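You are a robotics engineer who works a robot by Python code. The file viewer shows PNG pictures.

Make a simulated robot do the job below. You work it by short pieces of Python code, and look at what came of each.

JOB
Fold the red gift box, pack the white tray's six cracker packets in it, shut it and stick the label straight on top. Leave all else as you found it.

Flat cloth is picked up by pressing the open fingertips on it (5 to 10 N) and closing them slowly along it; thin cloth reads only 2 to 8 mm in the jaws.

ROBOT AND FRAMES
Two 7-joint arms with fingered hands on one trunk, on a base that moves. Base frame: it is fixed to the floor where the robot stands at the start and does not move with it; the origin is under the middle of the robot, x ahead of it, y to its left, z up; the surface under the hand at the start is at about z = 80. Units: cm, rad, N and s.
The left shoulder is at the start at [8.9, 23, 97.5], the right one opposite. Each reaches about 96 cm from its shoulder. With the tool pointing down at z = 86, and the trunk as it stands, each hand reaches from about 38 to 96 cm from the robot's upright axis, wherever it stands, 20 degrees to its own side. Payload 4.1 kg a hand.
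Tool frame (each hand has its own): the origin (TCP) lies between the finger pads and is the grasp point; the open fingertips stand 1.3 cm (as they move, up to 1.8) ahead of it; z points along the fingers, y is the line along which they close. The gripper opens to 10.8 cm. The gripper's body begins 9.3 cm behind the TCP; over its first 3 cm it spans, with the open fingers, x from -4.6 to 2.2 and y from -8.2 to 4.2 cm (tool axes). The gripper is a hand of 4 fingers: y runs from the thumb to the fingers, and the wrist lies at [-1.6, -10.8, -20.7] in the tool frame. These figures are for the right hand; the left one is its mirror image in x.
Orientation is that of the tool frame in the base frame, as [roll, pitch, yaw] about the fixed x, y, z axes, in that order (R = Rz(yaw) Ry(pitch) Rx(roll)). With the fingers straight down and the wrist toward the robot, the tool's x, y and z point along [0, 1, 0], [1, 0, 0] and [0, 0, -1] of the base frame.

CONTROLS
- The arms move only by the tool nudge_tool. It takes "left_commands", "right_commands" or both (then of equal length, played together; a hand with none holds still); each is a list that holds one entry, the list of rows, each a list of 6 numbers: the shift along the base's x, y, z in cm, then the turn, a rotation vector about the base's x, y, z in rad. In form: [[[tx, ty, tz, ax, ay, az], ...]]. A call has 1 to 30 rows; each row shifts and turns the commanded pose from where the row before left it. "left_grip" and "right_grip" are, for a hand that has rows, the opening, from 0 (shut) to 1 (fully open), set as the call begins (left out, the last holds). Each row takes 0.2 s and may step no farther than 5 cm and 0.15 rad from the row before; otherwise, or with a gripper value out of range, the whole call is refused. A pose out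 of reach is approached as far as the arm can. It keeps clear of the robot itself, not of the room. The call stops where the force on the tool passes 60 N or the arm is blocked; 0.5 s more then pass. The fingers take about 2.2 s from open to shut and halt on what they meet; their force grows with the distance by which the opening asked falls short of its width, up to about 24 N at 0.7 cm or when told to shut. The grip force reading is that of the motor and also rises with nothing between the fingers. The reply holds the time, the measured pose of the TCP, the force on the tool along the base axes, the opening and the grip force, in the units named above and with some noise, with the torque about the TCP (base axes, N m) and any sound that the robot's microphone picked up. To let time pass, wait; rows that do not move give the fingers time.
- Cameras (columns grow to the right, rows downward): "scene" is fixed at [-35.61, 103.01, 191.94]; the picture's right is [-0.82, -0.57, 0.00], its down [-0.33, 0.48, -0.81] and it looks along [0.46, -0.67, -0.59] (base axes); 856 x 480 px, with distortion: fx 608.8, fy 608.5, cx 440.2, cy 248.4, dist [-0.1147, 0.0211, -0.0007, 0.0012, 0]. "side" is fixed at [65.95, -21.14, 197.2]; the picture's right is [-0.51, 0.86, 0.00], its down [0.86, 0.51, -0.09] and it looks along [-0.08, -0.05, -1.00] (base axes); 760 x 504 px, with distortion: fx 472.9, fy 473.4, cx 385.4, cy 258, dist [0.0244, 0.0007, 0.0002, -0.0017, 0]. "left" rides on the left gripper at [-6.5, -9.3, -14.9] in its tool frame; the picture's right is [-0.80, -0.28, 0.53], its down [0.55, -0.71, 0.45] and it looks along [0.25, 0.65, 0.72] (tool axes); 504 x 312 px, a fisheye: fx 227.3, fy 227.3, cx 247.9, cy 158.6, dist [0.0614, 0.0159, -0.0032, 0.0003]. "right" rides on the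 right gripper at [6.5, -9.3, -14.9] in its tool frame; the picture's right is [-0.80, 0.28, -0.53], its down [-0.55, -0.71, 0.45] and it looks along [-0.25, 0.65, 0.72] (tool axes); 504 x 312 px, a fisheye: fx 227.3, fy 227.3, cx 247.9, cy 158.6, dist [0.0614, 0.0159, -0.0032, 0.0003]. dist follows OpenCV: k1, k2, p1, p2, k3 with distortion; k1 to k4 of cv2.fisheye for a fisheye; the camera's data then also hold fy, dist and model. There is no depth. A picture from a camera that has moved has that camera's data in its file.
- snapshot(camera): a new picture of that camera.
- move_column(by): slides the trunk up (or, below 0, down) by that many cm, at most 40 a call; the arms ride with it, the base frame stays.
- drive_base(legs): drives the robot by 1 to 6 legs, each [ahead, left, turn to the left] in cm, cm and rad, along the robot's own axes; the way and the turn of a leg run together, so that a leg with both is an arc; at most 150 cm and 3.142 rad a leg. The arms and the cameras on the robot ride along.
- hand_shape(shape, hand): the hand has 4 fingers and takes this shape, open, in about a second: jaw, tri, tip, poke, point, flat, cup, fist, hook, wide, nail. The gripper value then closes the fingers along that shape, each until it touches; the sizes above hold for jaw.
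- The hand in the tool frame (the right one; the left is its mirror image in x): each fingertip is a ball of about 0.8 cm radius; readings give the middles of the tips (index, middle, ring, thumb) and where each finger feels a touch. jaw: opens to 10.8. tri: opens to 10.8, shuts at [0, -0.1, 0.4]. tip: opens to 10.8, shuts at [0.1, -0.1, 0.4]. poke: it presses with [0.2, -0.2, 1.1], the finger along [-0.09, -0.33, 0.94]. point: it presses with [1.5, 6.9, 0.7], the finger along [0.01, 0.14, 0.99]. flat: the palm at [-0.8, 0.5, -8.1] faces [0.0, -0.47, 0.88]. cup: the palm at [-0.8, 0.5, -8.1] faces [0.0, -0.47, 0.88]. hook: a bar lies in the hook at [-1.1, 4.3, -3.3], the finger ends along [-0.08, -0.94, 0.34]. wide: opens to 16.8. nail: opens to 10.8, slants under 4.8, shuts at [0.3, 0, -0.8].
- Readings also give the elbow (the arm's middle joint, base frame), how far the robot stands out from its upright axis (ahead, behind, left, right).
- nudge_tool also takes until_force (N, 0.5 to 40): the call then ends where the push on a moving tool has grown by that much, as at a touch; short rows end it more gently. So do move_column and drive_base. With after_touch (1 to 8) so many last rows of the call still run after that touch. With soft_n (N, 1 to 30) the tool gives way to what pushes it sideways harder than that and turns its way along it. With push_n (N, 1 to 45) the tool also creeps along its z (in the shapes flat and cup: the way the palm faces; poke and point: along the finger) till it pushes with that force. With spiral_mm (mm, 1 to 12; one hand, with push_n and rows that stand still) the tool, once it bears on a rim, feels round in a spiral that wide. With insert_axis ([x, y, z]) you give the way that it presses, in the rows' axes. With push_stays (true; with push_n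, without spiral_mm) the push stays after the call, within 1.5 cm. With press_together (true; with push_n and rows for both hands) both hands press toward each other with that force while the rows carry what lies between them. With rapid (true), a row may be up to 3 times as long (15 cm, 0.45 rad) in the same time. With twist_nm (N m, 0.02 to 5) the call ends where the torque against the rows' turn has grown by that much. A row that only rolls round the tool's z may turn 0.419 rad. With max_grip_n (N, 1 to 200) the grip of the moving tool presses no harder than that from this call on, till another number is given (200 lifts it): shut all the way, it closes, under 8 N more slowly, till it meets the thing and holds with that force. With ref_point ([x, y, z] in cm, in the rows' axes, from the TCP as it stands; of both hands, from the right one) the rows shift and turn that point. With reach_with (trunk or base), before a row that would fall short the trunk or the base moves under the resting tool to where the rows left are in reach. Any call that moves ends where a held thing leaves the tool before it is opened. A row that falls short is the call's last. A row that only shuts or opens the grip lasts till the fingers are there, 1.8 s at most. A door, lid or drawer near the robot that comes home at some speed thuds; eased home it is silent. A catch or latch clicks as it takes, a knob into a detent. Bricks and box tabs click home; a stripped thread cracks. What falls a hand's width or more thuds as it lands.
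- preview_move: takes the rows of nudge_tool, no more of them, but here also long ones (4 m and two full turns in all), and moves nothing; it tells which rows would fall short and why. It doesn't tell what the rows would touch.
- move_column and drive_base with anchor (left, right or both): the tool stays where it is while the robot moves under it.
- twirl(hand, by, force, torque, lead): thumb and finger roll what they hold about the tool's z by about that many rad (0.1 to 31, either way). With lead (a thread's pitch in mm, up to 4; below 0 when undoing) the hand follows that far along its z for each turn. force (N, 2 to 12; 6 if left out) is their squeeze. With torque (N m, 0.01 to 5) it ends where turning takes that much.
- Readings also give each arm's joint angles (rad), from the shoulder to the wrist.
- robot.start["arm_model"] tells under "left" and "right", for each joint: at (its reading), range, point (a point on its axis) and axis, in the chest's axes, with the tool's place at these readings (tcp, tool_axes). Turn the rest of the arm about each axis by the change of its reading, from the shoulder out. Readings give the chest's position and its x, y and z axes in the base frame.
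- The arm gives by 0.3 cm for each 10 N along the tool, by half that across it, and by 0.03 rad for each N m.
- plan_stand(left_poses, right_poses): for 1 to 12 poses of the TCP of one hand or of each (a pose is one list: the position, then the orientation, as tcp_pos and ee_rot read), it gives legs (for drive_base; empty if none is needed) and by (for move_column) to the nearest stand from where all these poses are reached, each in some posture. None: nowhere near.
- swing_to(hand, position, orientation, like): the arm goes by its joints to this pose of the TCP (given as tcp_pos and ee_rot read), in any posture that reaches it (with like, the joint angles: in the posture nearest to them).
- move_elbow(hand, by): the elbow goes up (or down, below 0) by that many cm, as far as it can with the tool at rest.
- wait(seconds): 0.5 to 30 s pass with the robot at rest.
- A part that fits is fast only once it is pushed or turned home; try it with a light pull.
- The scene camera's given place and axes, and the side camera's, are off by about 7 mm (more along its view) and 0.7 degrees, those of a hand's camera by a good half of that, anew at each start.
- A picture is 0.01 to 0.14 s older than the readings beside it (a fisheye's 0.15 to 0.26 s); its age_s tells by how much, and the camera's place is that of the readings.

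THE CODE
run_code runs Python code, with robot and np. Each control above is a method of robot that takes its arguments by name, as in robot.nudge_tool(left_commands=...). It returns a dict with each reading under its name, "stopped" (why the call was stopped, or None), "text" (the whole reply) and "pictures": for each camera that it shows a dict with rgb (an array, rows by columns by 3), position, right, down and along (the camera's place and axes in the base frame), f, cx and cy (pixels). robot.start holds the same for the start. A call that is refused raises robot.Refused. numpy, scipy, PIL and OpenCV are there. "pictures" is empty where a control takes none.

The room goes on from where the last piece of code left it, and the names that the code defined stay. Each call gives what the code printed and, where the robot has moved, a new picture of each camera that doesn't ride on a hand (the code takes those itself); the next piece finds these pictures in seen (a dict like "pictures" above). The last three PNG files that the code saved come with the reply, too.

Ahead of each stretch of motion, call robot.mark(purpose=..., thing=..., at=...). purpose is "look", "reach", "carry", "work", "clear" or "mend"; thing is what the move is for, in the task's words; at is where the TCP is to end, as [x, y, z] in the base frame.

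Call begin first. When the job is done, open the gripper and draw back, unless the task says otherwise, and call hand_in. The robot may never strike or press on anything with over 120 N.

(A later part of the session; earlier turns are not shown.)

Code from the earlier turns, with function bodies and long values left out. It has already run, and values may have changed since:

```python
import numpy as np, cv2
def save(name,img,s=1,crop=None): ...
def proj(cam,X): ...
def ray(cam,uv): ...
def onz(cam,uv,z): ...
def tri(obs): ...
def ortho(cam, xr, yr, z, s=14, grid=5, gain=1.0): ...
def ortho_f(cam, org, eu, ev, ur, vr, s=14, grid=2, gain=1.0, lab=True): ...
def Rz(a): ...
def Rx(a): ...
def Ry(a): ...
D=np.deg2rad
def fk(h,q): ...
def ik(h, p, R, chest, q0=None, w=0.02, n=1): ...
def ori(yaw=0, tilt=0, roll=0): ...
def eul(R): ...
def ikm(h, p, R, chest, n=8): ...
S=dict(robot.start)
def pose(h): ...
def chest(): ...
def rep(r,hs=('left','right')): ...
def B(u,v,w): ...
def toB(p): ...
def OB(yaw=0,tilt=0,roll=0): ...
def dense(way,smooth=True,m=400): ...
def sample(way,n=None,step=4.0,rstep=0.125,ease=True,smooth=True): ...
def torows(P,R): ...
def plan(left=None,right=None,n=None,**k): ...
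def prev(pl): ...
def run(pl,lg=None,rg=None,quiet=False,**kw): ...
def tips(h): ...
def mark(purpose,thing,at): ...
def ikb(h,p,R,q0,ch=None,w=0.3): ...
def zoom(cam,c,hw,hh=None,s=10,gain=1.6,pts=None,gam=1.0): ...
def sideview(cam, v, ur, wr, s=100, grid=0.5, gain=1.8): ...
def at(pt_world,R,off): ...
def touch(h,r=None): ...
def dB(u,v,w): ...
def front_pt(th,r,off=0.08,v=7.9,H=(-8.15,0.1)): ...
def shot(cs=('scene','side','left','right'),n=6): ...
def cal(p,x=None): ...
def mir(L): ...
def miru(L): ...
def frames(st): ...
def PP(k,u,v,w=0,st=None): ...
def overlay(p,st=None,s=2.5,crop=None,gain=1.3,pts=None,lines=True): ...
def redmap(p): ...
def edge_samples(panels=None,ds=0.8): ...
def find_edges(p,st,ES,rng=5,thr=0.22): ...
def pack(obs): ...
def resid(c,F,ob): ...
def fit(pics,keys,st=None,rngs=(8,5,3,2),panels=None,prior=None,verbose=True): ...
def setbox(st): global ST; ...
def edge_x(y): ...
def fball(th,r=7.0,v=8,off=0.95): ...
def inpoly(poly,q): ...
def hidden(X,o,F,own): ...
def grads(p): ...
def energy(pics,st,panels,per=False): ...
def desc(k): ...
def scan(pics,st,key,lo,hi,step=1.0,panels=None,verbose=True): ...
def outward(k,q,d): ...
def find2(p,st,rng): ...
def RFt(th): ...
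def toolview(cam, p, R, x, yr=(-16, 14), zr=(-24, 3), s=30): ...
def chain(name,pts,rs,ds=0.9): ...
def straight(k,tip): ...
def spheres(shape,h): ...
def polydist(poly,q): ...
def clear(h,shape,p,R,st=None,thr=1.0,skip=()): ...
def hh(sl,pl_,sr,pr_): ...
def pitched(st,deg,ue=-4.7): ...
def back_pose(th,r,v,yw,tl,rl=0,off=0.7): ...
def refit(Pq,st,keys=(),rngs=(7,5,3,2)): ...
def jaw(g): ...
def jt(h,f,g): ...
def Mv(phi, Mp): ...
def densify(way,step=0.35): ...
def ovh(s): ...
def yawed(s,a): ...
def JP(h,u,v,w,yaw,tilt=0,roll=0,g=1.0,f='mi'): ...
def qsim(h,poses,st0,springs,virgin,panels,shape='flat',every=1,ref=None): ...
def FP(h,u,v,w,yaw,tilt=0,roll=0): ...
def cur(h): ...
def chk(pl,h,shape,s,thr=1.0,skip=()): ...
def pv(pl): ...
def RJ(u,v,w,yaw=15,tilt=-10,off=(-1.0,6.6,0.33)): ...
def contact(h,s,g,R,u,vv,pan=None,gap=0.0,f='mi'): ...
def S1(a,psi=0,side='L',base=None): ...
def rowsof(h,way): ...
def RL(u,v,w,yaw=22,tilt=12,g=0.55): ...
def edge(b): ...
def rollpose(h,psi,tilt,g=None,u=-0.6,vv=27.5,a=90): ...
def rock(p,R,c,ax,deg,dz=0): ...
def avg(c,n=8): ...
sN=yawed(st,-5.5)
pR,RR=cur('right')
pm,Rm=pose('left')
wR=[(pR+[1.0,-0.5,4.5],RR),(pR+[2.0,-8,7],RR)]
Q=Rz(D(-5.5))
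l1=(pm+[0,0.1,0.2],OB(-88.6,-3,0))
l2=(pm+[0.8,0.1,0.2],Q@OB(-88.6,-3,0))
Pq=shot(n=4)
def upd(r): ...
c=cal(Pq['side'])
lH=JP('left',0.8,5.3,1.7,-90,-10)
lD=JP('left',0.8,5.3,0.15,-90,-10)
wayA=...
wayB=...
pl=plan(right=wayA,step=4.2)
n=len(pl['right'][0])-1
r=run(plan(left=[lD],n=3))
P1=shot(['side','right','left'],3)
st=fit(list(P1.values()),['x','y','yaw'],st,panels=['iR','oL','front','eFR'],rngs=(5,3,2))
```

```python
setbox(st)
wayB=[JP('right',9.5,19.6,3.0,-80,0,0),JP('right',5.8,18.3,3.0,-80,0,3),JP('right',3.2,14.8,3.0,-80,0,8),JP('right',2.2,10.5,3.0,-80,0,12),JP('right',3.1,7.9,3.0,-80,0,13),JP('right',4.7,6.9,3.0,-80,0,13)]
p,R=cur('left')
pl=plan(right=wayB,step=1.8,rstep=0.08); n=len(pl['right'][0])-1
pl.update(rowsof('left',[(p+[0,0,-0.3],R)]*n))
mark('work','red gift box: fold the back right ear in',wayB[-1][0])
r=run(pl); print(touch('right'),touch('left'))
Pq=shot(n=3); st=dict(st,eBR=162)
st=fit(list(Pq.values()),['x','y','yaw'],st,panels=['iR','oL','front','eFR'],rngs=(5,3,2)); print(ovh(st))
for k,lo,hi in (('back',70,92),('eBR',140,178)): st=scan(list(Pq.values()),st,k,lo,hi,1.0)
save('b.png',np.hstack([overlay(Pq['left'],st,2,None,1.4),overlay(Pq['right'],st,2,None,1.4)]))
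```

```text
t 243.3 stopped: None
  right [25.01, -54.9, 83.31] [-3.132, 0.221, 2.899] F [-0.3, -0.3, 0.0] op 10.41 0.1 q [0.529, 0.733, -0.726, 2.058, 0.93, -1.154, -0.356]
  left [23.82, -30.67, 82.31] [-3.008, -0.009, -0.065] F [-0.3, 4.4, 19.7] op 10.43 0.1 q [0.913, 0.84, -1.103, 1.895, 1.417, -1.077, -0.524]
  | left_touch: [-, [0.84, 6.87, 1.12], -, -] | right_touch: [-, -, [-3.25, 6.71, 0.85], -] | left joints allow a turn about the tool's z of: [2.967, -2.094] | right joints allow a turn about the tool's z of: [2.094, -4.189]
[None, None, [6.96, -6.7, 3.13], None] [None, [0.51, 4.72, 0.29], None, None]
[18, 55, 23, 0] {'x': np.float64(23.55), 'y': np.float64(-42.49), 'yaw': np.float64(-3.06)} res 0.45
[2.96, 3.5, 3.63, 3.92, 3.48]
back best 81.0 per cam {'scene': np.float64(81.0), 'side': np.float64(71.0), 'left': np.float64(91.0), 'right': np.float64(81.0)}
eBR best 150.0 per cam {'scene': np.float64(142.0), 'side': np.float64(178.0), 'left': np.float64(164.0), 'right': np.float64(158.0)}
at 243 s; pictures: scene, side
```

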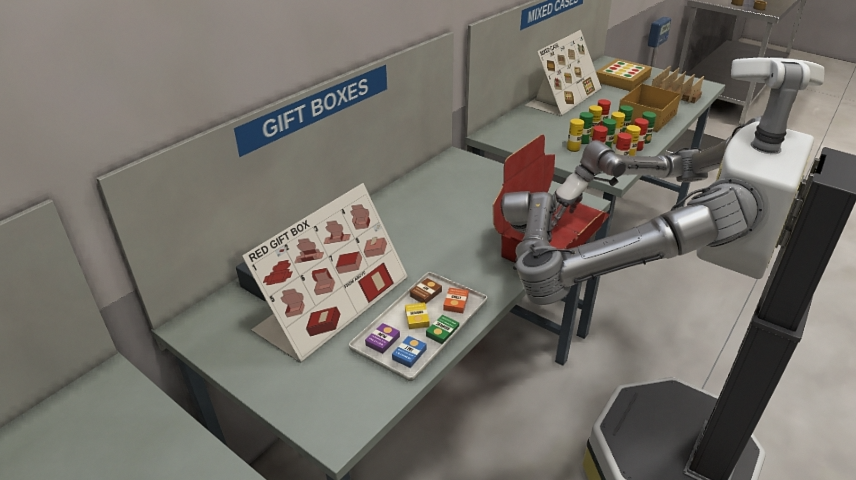

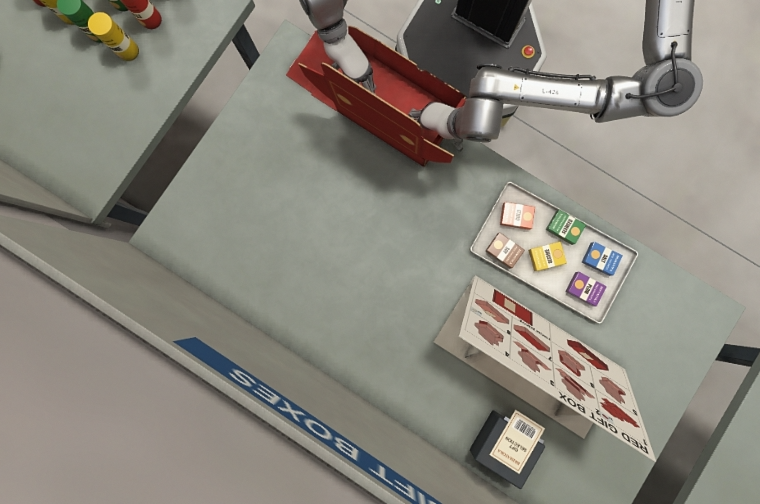

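View /workdir/runs/start0/b.png

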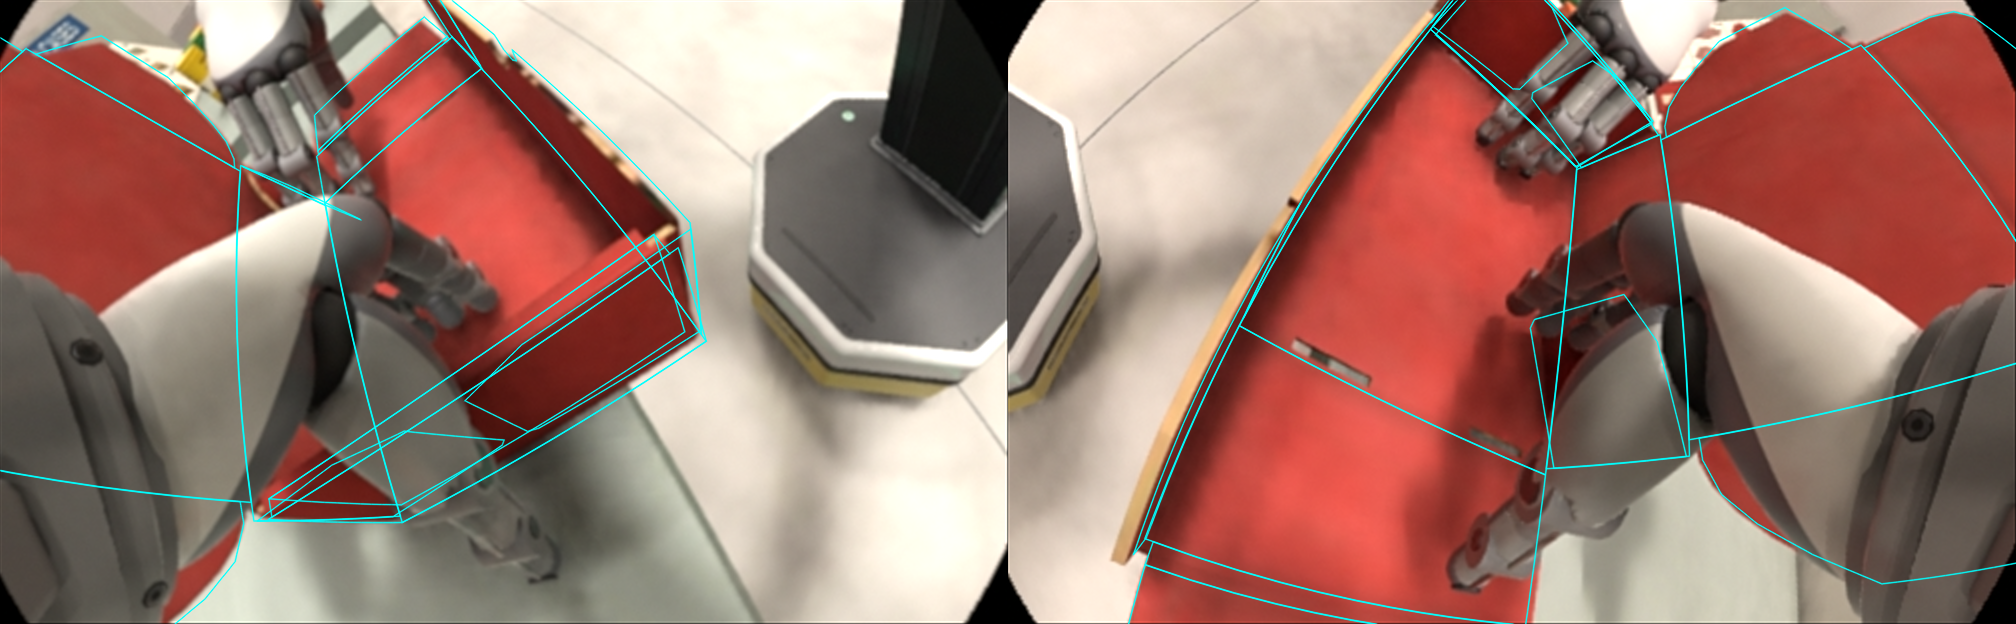

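```python
st=dict(st,eBR=95,back=81); setbox(st)
wayT=[JP('right',2.3,7.6,7.0,-80,0,10),JP('right',-2.5,11.0,11.0,-83,0,4),JP('right',-11.8,19.3,10.2,-85,0,0),JP('right',-13.0,19.6,4.5,-85,0,0)]
wayF=[JP('right',-11.6,19.6,3.0,-85,0,0),JP('right',-9.5,19.6,3.0,-85,0,0),JP('right',-5.9,18.2,3.0,-85,0,0),JP('right',-3.4,14.7,3.0,-85,0,0),JP('right',-2.6,10.5,3.0,-85,0,0),JP('right',-3.2,7.9,3.0,-85,0,0),JP('right',-4.1,7.0,3.0,-85,0,0)]
pl=plan(right=wayT,step=3.5); chk(pl,'right',jaw(1),dict(st,eBR=130),1.0)
if pv(plan(right=wayT+wayF)):
    mark('reach','red gift box: front right ear',wayT[-1][0])
    r=run(pl)
    mark('work','red gift box: fold the front right ear in',wayF[-1][0])
    r=run(plan(right=wayF,step=1.8,rstep=0.08)); print(touch('right'),touch('left'),S['left_ft_force'])
    Pq=shot(n=3); st=dict(st,eFR=162)
    st=fit(list(Pq.values()),['x','y','yaw'],st,panels=['iR','oL','front'],rngs=(7,5,3,2)); print(ovh(st))
    for k,lo,hi in (('front',70,92),('eFR',140,178),('eBR',70,120)): st=scan(list(Pq.values()),st,k,lo,hi,1.0)
    save('b.png',np.hstack([overlay(Pq['left'],st,2,None,1.4),overlay(Pq['right'],st,2,None,1.4)]))
```

```text
0 ri0-eBR 0.2, mi0-eBR 0.3, ix1-eBR 0.4
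  1 mi1-eBR 0.5, ri1-eBR 0.5, ixT-eBR 0.5
  2 miT-eBR -0.4, ri2-eBR 0.1
15 rows: every row is in reach
right fingertips at the last pose, as now bent (base frame): [[17.0, -49.0, 83.0], [18.8, -49.1, 83.0], [20.7, -49.4, 83.4], [17.0, -61.4, 83.3]]
t 246.6 stopped: None
  right [7.43, -67.35, 85.13] [-3.136, -0.002, 3.005] F [-0.1, 0.0, 0.1] op 10.41 0.1 q [0.145, 1.148, -0.433, 2.4, 1.398, -1.133, -0.525]
  | left_touch: [-, [0.95, 6.52, 1.17], -, -] | right joints allow a turn about the tool's z of: [0.349, -3.316]
t 249.9 stopped: None
  right [17.04, -55.21, 83.54] [-3.136, -0.002, 3.003] F [0.8, -0.6, 0.5] op 10.36 0.0 q [0.485, 0.799, -0.684, 2.164, 1.203, -1.248, -0.365]
  | left_touch: [-, [0.82, 6.42, 1.35], -, -] | right_touch: [[1.68, 5.98, -1.38], -, -, -] | right joints allow a turn about the tool's z of: [2.269, -3.491]
[[-6.98, -6.94, 4.89], None, None, None] [None, [0.71, 5.18, 0.14], None, None] [2.6, -4.0, 18.8]
[15, 45, 19, 4] {'x': np.float64(23.67), 'y': np.float64(-42.43), 'yaw': np.float64(-3.34)} res 0.37
[2.78, 3.31, 3.51, 3.91, 3.5]
front best 85.0 per cam {'scene': np.float64(81.0), 'side': np.float64(82.0), 'left': np.float64(86.0), 'right': np.float64(83.0)}
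eFR best 159.0 per cam {'scene': np.float64(168.0), 'side': np.float64(165.0), 'left': np.float64(164.0), 'right': np.float64(159.0)}
eBR best 95.0 per cam {'scene': np.float64(93.0), 'side': np.float64(87.0), 'left': np.float64(94.0), 'right': np.float64(70.0)}
at 250 s; pictures: scene, side
```

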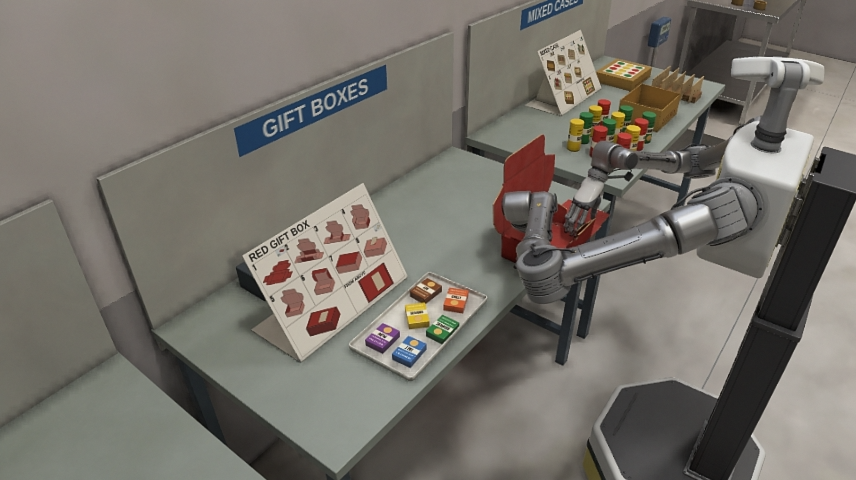

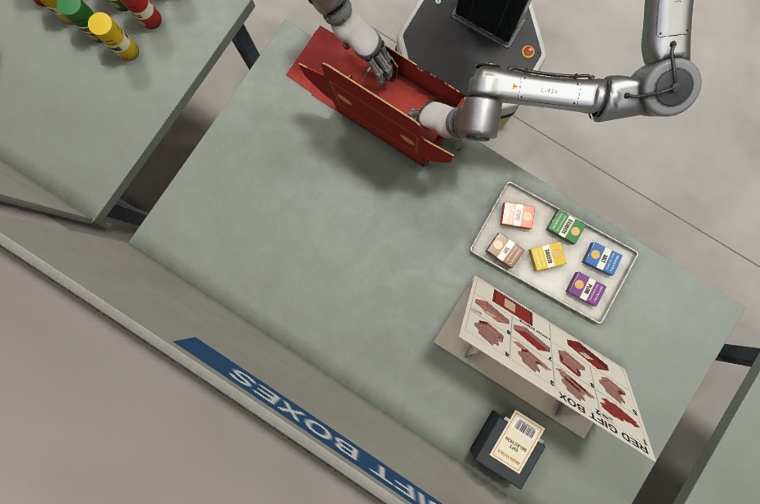

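View /workdir/runs/start0/b.png

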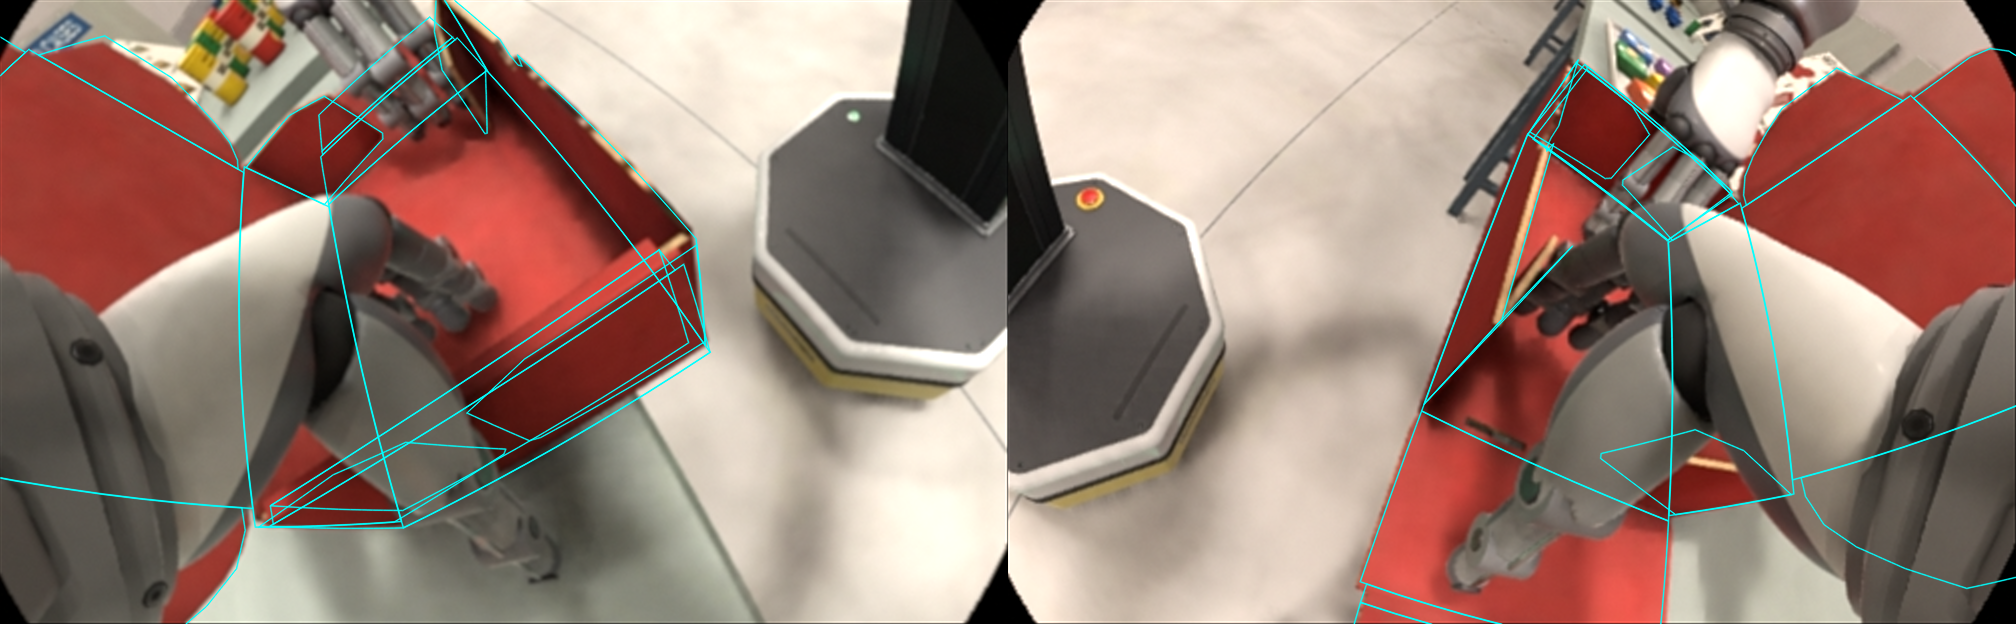

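```python
st=dict(st,eFR=90,eBR=90,front=83,back=81); setbox(st)
def SR(a,psi=0): return S1(a,psi,'R')
way1=[]
for a,u,vv,yaw,tilt in [(0,-8.0,27.2,77,46),(12,-7.8,27.2,77,46),(26,-7.0,27.3,78,46),(40,-6.0,27.3,80,46),(54,-4.2,27.4,84,46),(68,-2.2,27.4,88,46),(80,-1.0,27.4,90,46),(88,-0.7,27.4,90,46)]:
    s=SR(a); w=contact('right',s,1.0,OB(yaw,tilt,0),u,vv); way1.append(w)
    q,e,m,J=ikb('right',*w,S['right_joint angles'])
    print(a,toB(w[0]+w[1]@jt('right','mi',1)).round(1),round(e,1),round(m,2),clear('right',jaw(1),*w,s,2.0),'| wrist',J[5].round(1),'elbow',J[3].round(1))
w0=contact('right',SR(0),1.0,OB(77,46,0),-8.0,27.2,gap=1.0)
wayO=[JP('right',-2.4,7.8,7.0,-85,0),JP('right',-3.0,11.5,11.5,-84,6),JP('right',-6.0,23,13.0,-80,25),JP('right',-8.0,32.3,6.0,-77,42),JP('right',-8.2,32.8,-2.8,-77,46)]
pl=plan(right=wayO,step=3.8); chk(pl,'right',jaw(1),dict(st,eFR=125),1.3)
pv(plan(right=wayO+[w0]+way1))
```

```text
0 [ -8.  -27.2  -3.5] 0.0 0.58 mi1-iR -0.0, ri1-iR 1.0, riT-table 1.1 | wrist [  7.1 -95.2  79. ] elbow [-24.5 -87.9  90.2]
12 [ -7.8 -27.5   0.3] 0.0 0.6 mi1-iR -0.0, ri1-iR 0.9, riT-table 1.0 | wrist [  7.3 -95.5  82.7] elbow [-25.4 -88.9  90.9]
26 [ -7.  -26.7   4.5] 0.0 0.62 mi1-iR -0.0, ri2-iR 0.8, ixT-iR 1.1 | wrist [  8.6 -94.9  87. ] elbow [-25.  -89.8  91.6]
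40 [ -6.  -24.9   8.1] 0.0 0.64 mi1-iR -0.0, ixT-iR 0.3, riT-iR 0.7 | wrist [ 10.6 -93.3  90.5] elbow [-23.5 -90.4  92.2]
54 [ -4.2 -22.4  10.9] 0.0 0.64 ixT-iR -0.0, mi2-iR 0.1, riT-iR 0.4, thT-table 1.6 | wrist [ 14.4 -91.3  93.4] elbow [-19.9 -90.7  93. ]
68 [ -2.2 -19.4  12.9] 0.0 0.63 ixT-iR -0.0, miT-iR 0.1, riT-iR 0.3 | wrist [ 18.4 -88.6  95.3] elbow [-15.8 -90.3  93.7]
80 [ -1.  -16.6  13.9] 0.0 0.64 ixT-iR -0.0, miT-iR -0.0, riT-iR 0.2 | wrist [ 20.7 -85.9  96.3] elbow [-13.3 -89.3  93.8]
88 [ -0.7 -14.6  14.2] 0.0 0.67 ixT-iR -0.0, miT-iR -0.0, riT-iR 0.3 | wrist [ 21.2 -83.9  96.6] elbow [-12.7 -88.6  93.4]
  0 ri1-eFR -0.6, mi0-eFR 0.7, ix0-eFR 0.8
  1 ri1-eFR 0.1, mi1-eFR 0.8, ix0-eFR 0.8
  2 miT-eFR -0.2, ix2-eFR 0.6, riT-eFR 1.0
  3 ixT-eFR 1.2
22 rows: every row is in reach
right fingertips at the last pose, as now bent (base frame): [[20.1, -56.8, 94.4], [21.9, -56.9, 94.3], [23.7, -57.1, 94.6], [21.2, -65.7, 85.6]]
at 250 s; pictures: scene, side
```

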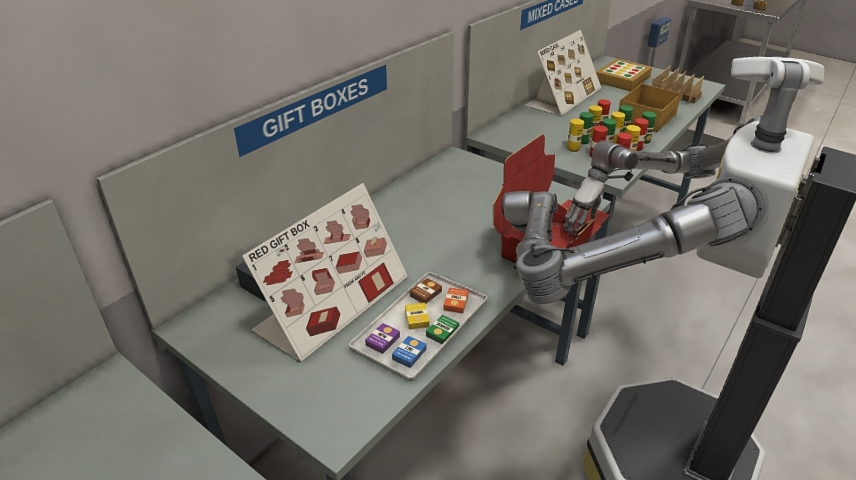

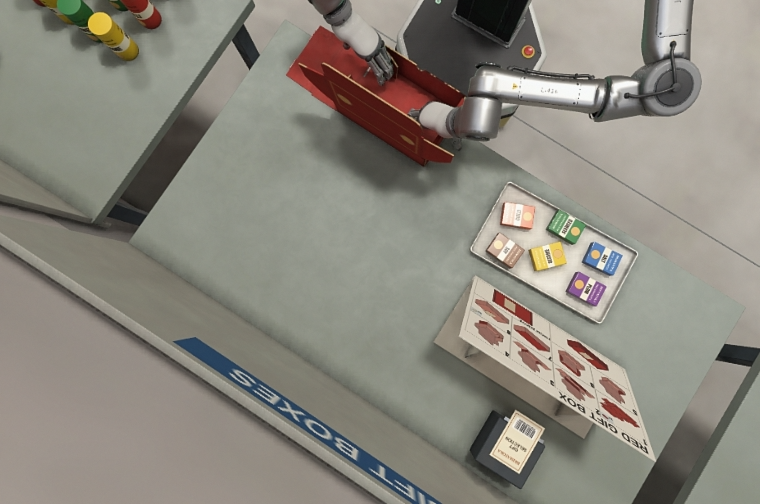

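```python
mark('reach','red gift box: right side panel',w0[0])
r=run(pl)
Pq=shot(n=3)
st=fit(list(Pq.values()),['x','y','yaw'],st,panels=['iR','oL','front'],rngs=(5,3,2)); print(ovh(st))
for k,lo,hi in (('front',70,92),('eFR',70,120),('eBR',70,120)): st=scan(list(Pq.values()),st,k,lo,hi,1.0)
setbox(st); print([toB(t).round(2) for t in tips('right')],S['left_ft_force'])
save('a.png',overlay(Pq['side'],st,5,(230,0,470,190)))
save('b.png',np.hstack([overlay(Pq['left'],st,2,None,1.4),overlay(Pq['right'],st,2,None,1.4)]))
```

```text
t 253.2 stopped: None
  right [11.2, -78.85, 73.08] [2.342, -0.006, 2.861] F [-0.6, -0.1, 0.3] op 10.51 0.1 q [-0.035, 0.721, 0.086, 1.381, 2.18, -1.482, -1.677]
  | left_touch: [-, [0.9, 6.4, 1.19], -, -] | right joints allow a turn about the tool's z of: [1.222, -1.745]
[28, 53, 19, 6] {'x': np.float64(23.71), 'y': np.float64(-42.32), 'yaw': np.float64(-3.34)} res 0.31
[2.74, 3.28, 3.48, 3.87, 3.47]
front best 85.0 per cam {'scene': np.float64(81.0), 'side': np.float64(84.0), 'left': np.float64(86.0), 'right': np.float64(85.0)}
eFR best 87.0 per cam {'scene': np.float64(86.0), 'side': np.float64(86.0), 'left': np.float64(90.0), 'right': np.float64(89.0)}
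eBR best 95.0 per cam {'scene': np.float64(90.0), 'side': np.float64(87.0), 'left': np.float64(96.0), 'right': np.float64(79.0)}
[array([-10.23, -32.68,  -2.76]), array([ -8.35, -32.9 ,  -2.84]), array([ -6.66, -33.47,  -2.57]), array([-10.63, -41.41, -11.46])] [2.7, -3.8, 18.5]
at 253 s; pictures: scene, side, a.png
```

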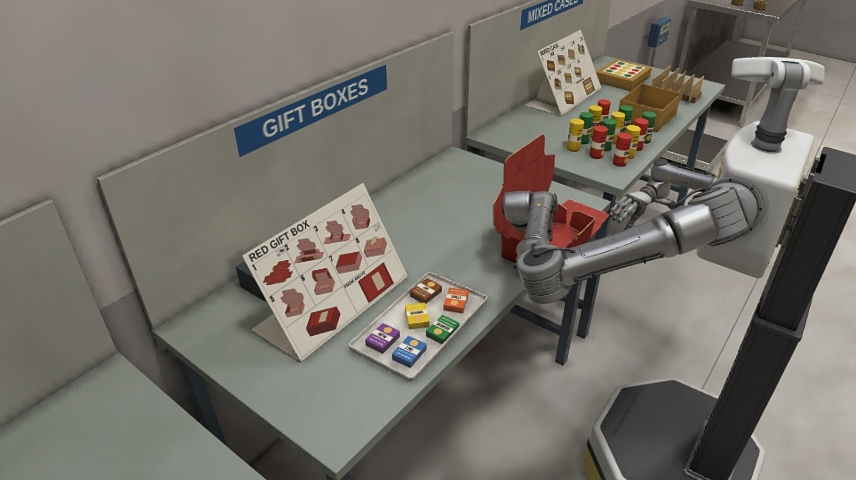

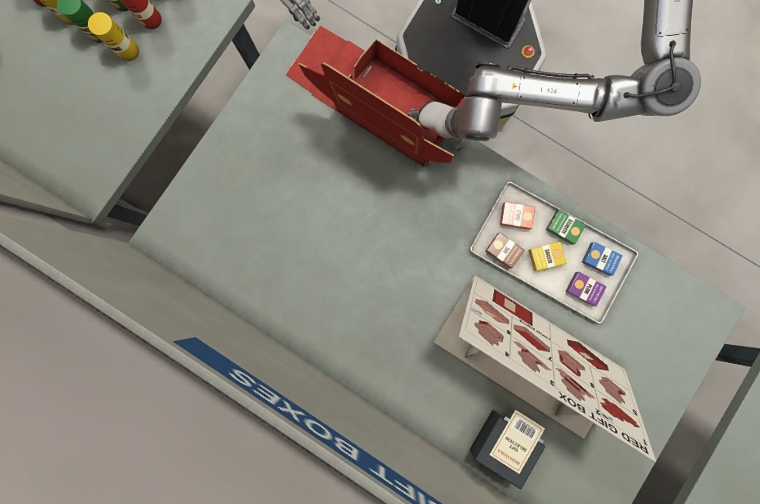

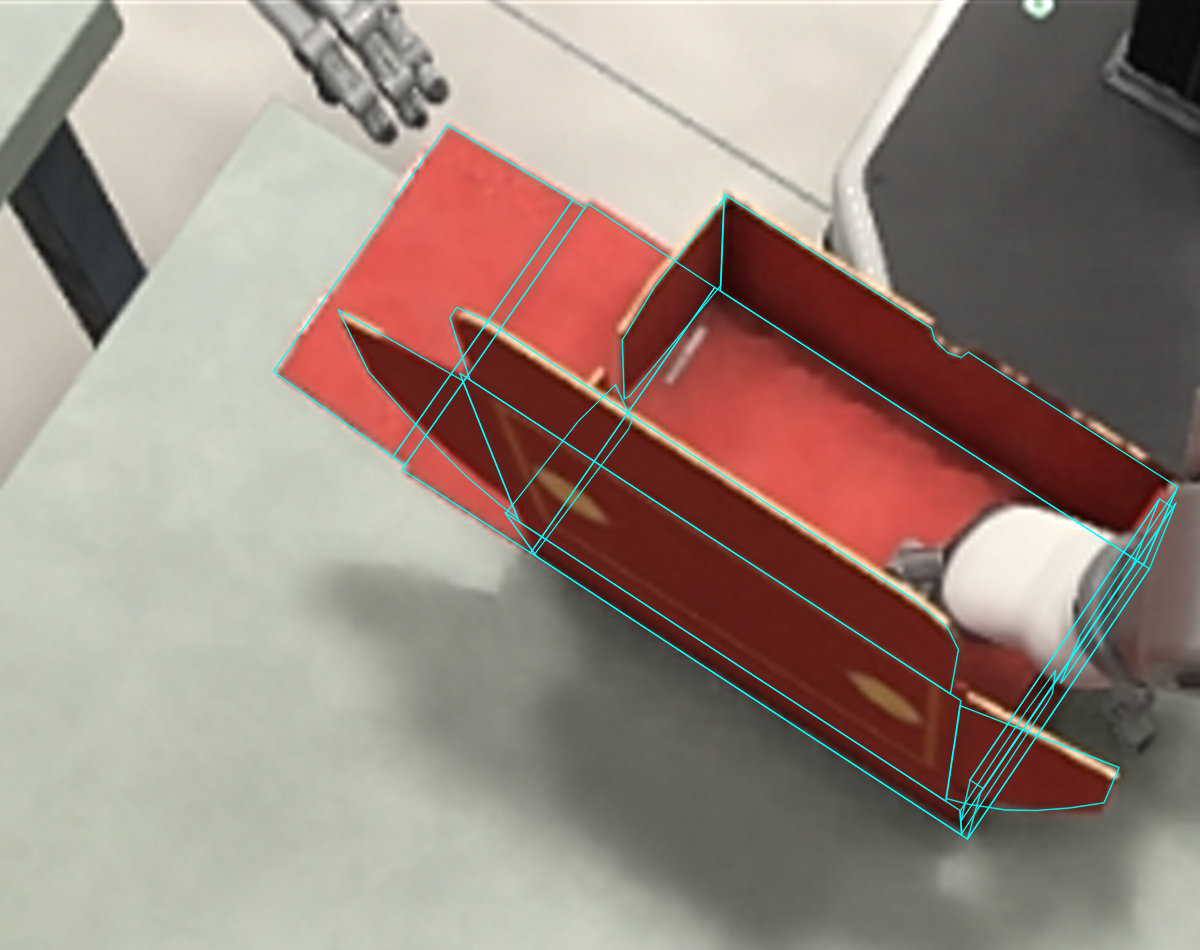

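```python
st=dict(st,eFR=88,eBR=90,front=84); setbox(st)
way1=[contact('right',SR(a),1.0,OB(yaw,tilt,0),u,vv) for a,u,vv,yaw,tilt in [(0,-7.9,27.2,77,46),(12,-7.6,27.2,77,46),(26,-6.8,27.3,78,46),(40,-5.8,27.3,80,46),(54,-4.2,27.4,84,46),(68,-2.2,27.4,88,46),(80,-1.0,27.4,90,46),(88,-0.7,27.4,90,46)]]
w0=contact('right',SR(0),1.0,OB(77,46,0),-7.95,27.3,gap=0.9)
mark('reach','red gift box: right side panel',w0[0])
r=run(plan(right=[w0],n=3),quiet=True); print(r['stopped'],touch('right'))
mark('work','red gift box: raise the right side wall',way1[-1][0])
r=run(plan(right=way1,step=2.0))
print([toB(t).round(2) for t in tips('right')],touch('right'),S['left_ft_force'],touch('left'))
Pq=shot(n=3); st=dict(st,oR=88)
st=fit(list(Pq.values()),['x','y','yaw'],st,panels=['oL','front','back','dL','dR'],rngs=(5,3,2))
for k,lo,hi in (('oR',60,100),('front',75,92)): st=scan(list(Pq.values()),st,k,lo,hi,1.5)
save('a.png',overlay(Pq['side'],st,5,(270,0,510,190)))
save('b.png',np.hstack([overlay(Pq['left'],st,2,None,1.4),overlay(Pq['right'],st,2,None,1.4)]))
```

```text
None None
t 257.8 stopped: None
  right [20.84, -61.58, 90.13] [2.344, -0.004, 3.081] F [-0.1, -2.3, 0.0] op 10.51 0.0 q [0.274, 0.726, -0.113, 1.766, 2.115, -1.272, -1.185]
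  | left_touch: [-, [0.94, 6.42, 1.21], -, -] | right_touch: [-, [-0.73, 6.3, 1.27], -, -] | right joints allow a turn about the tool's z of: [0.873, -2.269]
[array([ -2.51, -14.99,  13.91]), array([ -0.68, -14.74,  14.12]), array([  1.05, -14.95,  14.48]), array([ -0.97, -23.61,   5.63])] [None, [-0.98, -14.08, 13.75], None, None] [2.5, -2.8, 20.0] [None, [0.58, 5.14, 0.34], None, None]
[45, 43, 26, 3] {'x': np.float64(23.77), 'y': np.float64(-42.26), 'yaw': np.float64(-2.78)} res 0.55
oR best 90.0 per cam {'scene': np.float64(91.5), 'side': np.float64(67.5), 'left': np.float64(90.0), 'right': np.float64(88.5)}
front best 85.5 per cam {'scene': np.float64(81.0), 'side': np.float64(84.0), 'left': np.float64(87.0), 'right': np.float64(84.0)}
at 258 s; pictures: scene, side, a.png
```

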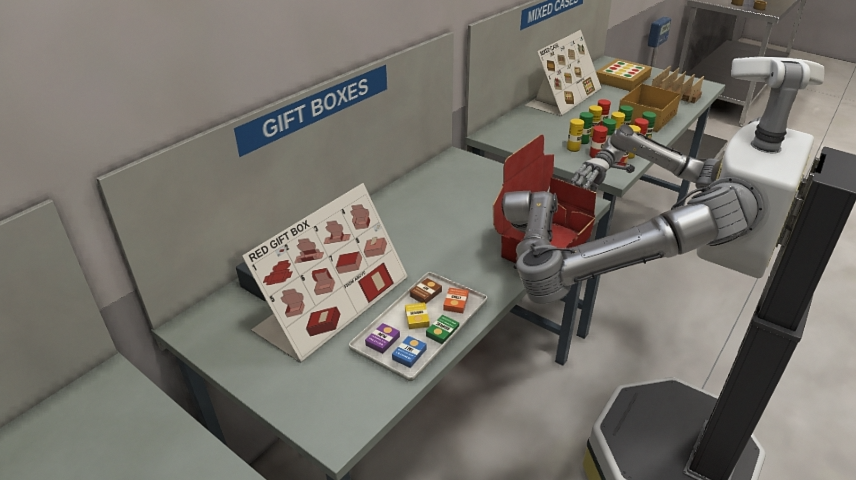

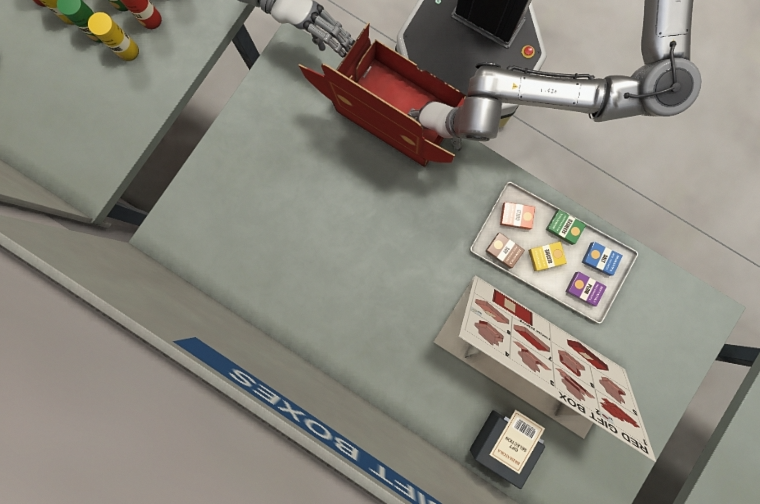

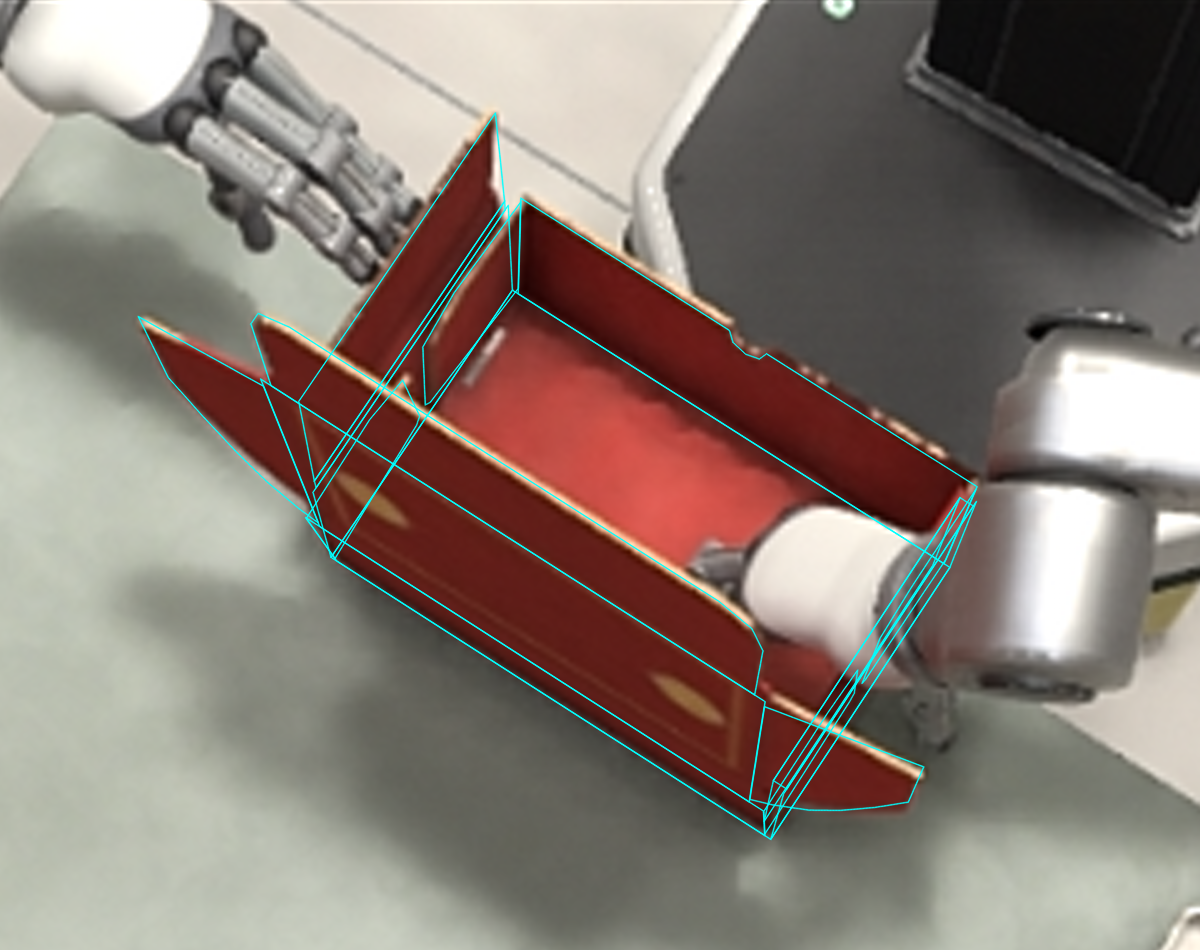

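View /workdir/runs/start0/b.png

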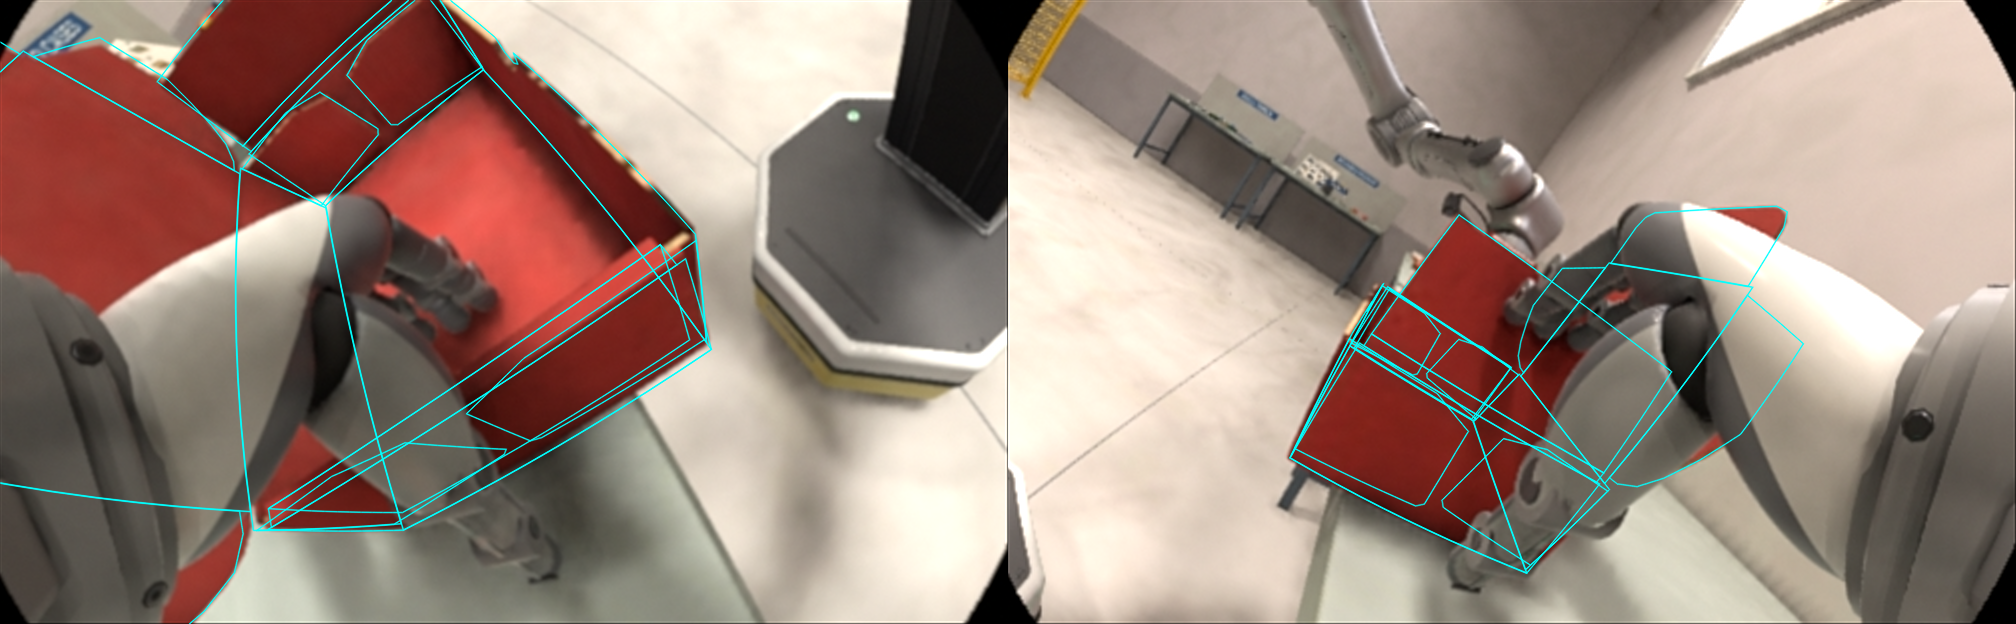

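```python
st=dict(st,yaw=-3.1,x=23.74,y=-42.3,front=84,oR=90); setbox(st)
way2=[contact('right',SR(a,psi),g,OB(90,tilt,0),-0.7,27.6) for a,psi,g,tilt in [(89,0,0.95,46),(90,1,0.86,46),(91,4,0.77,45.5),(91,9,0.68,45),(91,16,0.66,44),(91,25,0.66,42.5),(91,34,0.66,40.5),(91,43,0.66,38.5),(91,52,0.66,36),(91,60,0.66,33.5),(91,67,0.66,31.5),(91,70,0.66,30.5)]]
pl=rowsof('right',way2)
mark('work','red gift box: roll the right inner wall over',way2[-1][0])
r=run(pl,rg=0.66)
print([toB(t).round(2) for t in tips('right')],touch('right'),S['left_ft_force'],touch('left'))
Pq=shot(n=3); st=SR(91,70)
st=fit(list(Pq.values()),['x','y','yaw'],st,panels=['oL','front','back','dL','dR'],rngs=(5,3,2))
for k,lo,hi in (('oR',80,115),('iR',10,60)): st=scan(list(Pq.values()),st,k,lo,hi,1.5)
save('a.png',overlay(Pq['side'],st,5,(270,0,510,190)))
save('b.png',np.hstack([overlay(Pq['left'],st,2,None,1.4,lines=False),overlay(Pq['right'],st,2,None,1.4)]))
```

```text
t 260.6 stopped: None
  right [21.35, -53.79, 89.57] [2.612, -0.002, 3.09] F [0.3, -2.4, 2.0] op 7.35 0.1 q [0.415, 0.745, -0.377, 1.953, 1.772, -1.108, -0.869]
  | left_touch: [-, [0.93, 6.44, 1.15], -, -] | right_touch: [-, [-1.09, 4.21, 1.36], -, -] | right joints allow a turn about the tool's z of: [2.269, -2.793]
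[array([-2.7 , -7.57, 11.31]), array([-0.82, -7.72, 11.39]), array([ 0.95, -7.79, 11.73]), array([ -1.31, -15.27,   7.1 ])] [None, [-0.68, -7.28, 10.52], None, None] [2.4, -1.4, 19.1] [None, [0.54, 5.12, 0.38], None, None]
[49, 44, 34, 13] {'x': np.float64(23.74), 'y': np.float64(-42.37), 'yaw': np.float64(-2.86)} res 0.6
oR best 90.5 per cam {'scene': np.float64(111.5), 'side': np.float64(90.5), 'left': np.float64(90.5), 'right': np.float64(87.5)}
iR best 35.5 per cam {'scene': np.float64(40.0), 'side': np.float64(40.0), 'left': np.float64(35.5), 'right': np.float64(34.0)}
at 261 s; pictures: scene, side, a.png
```

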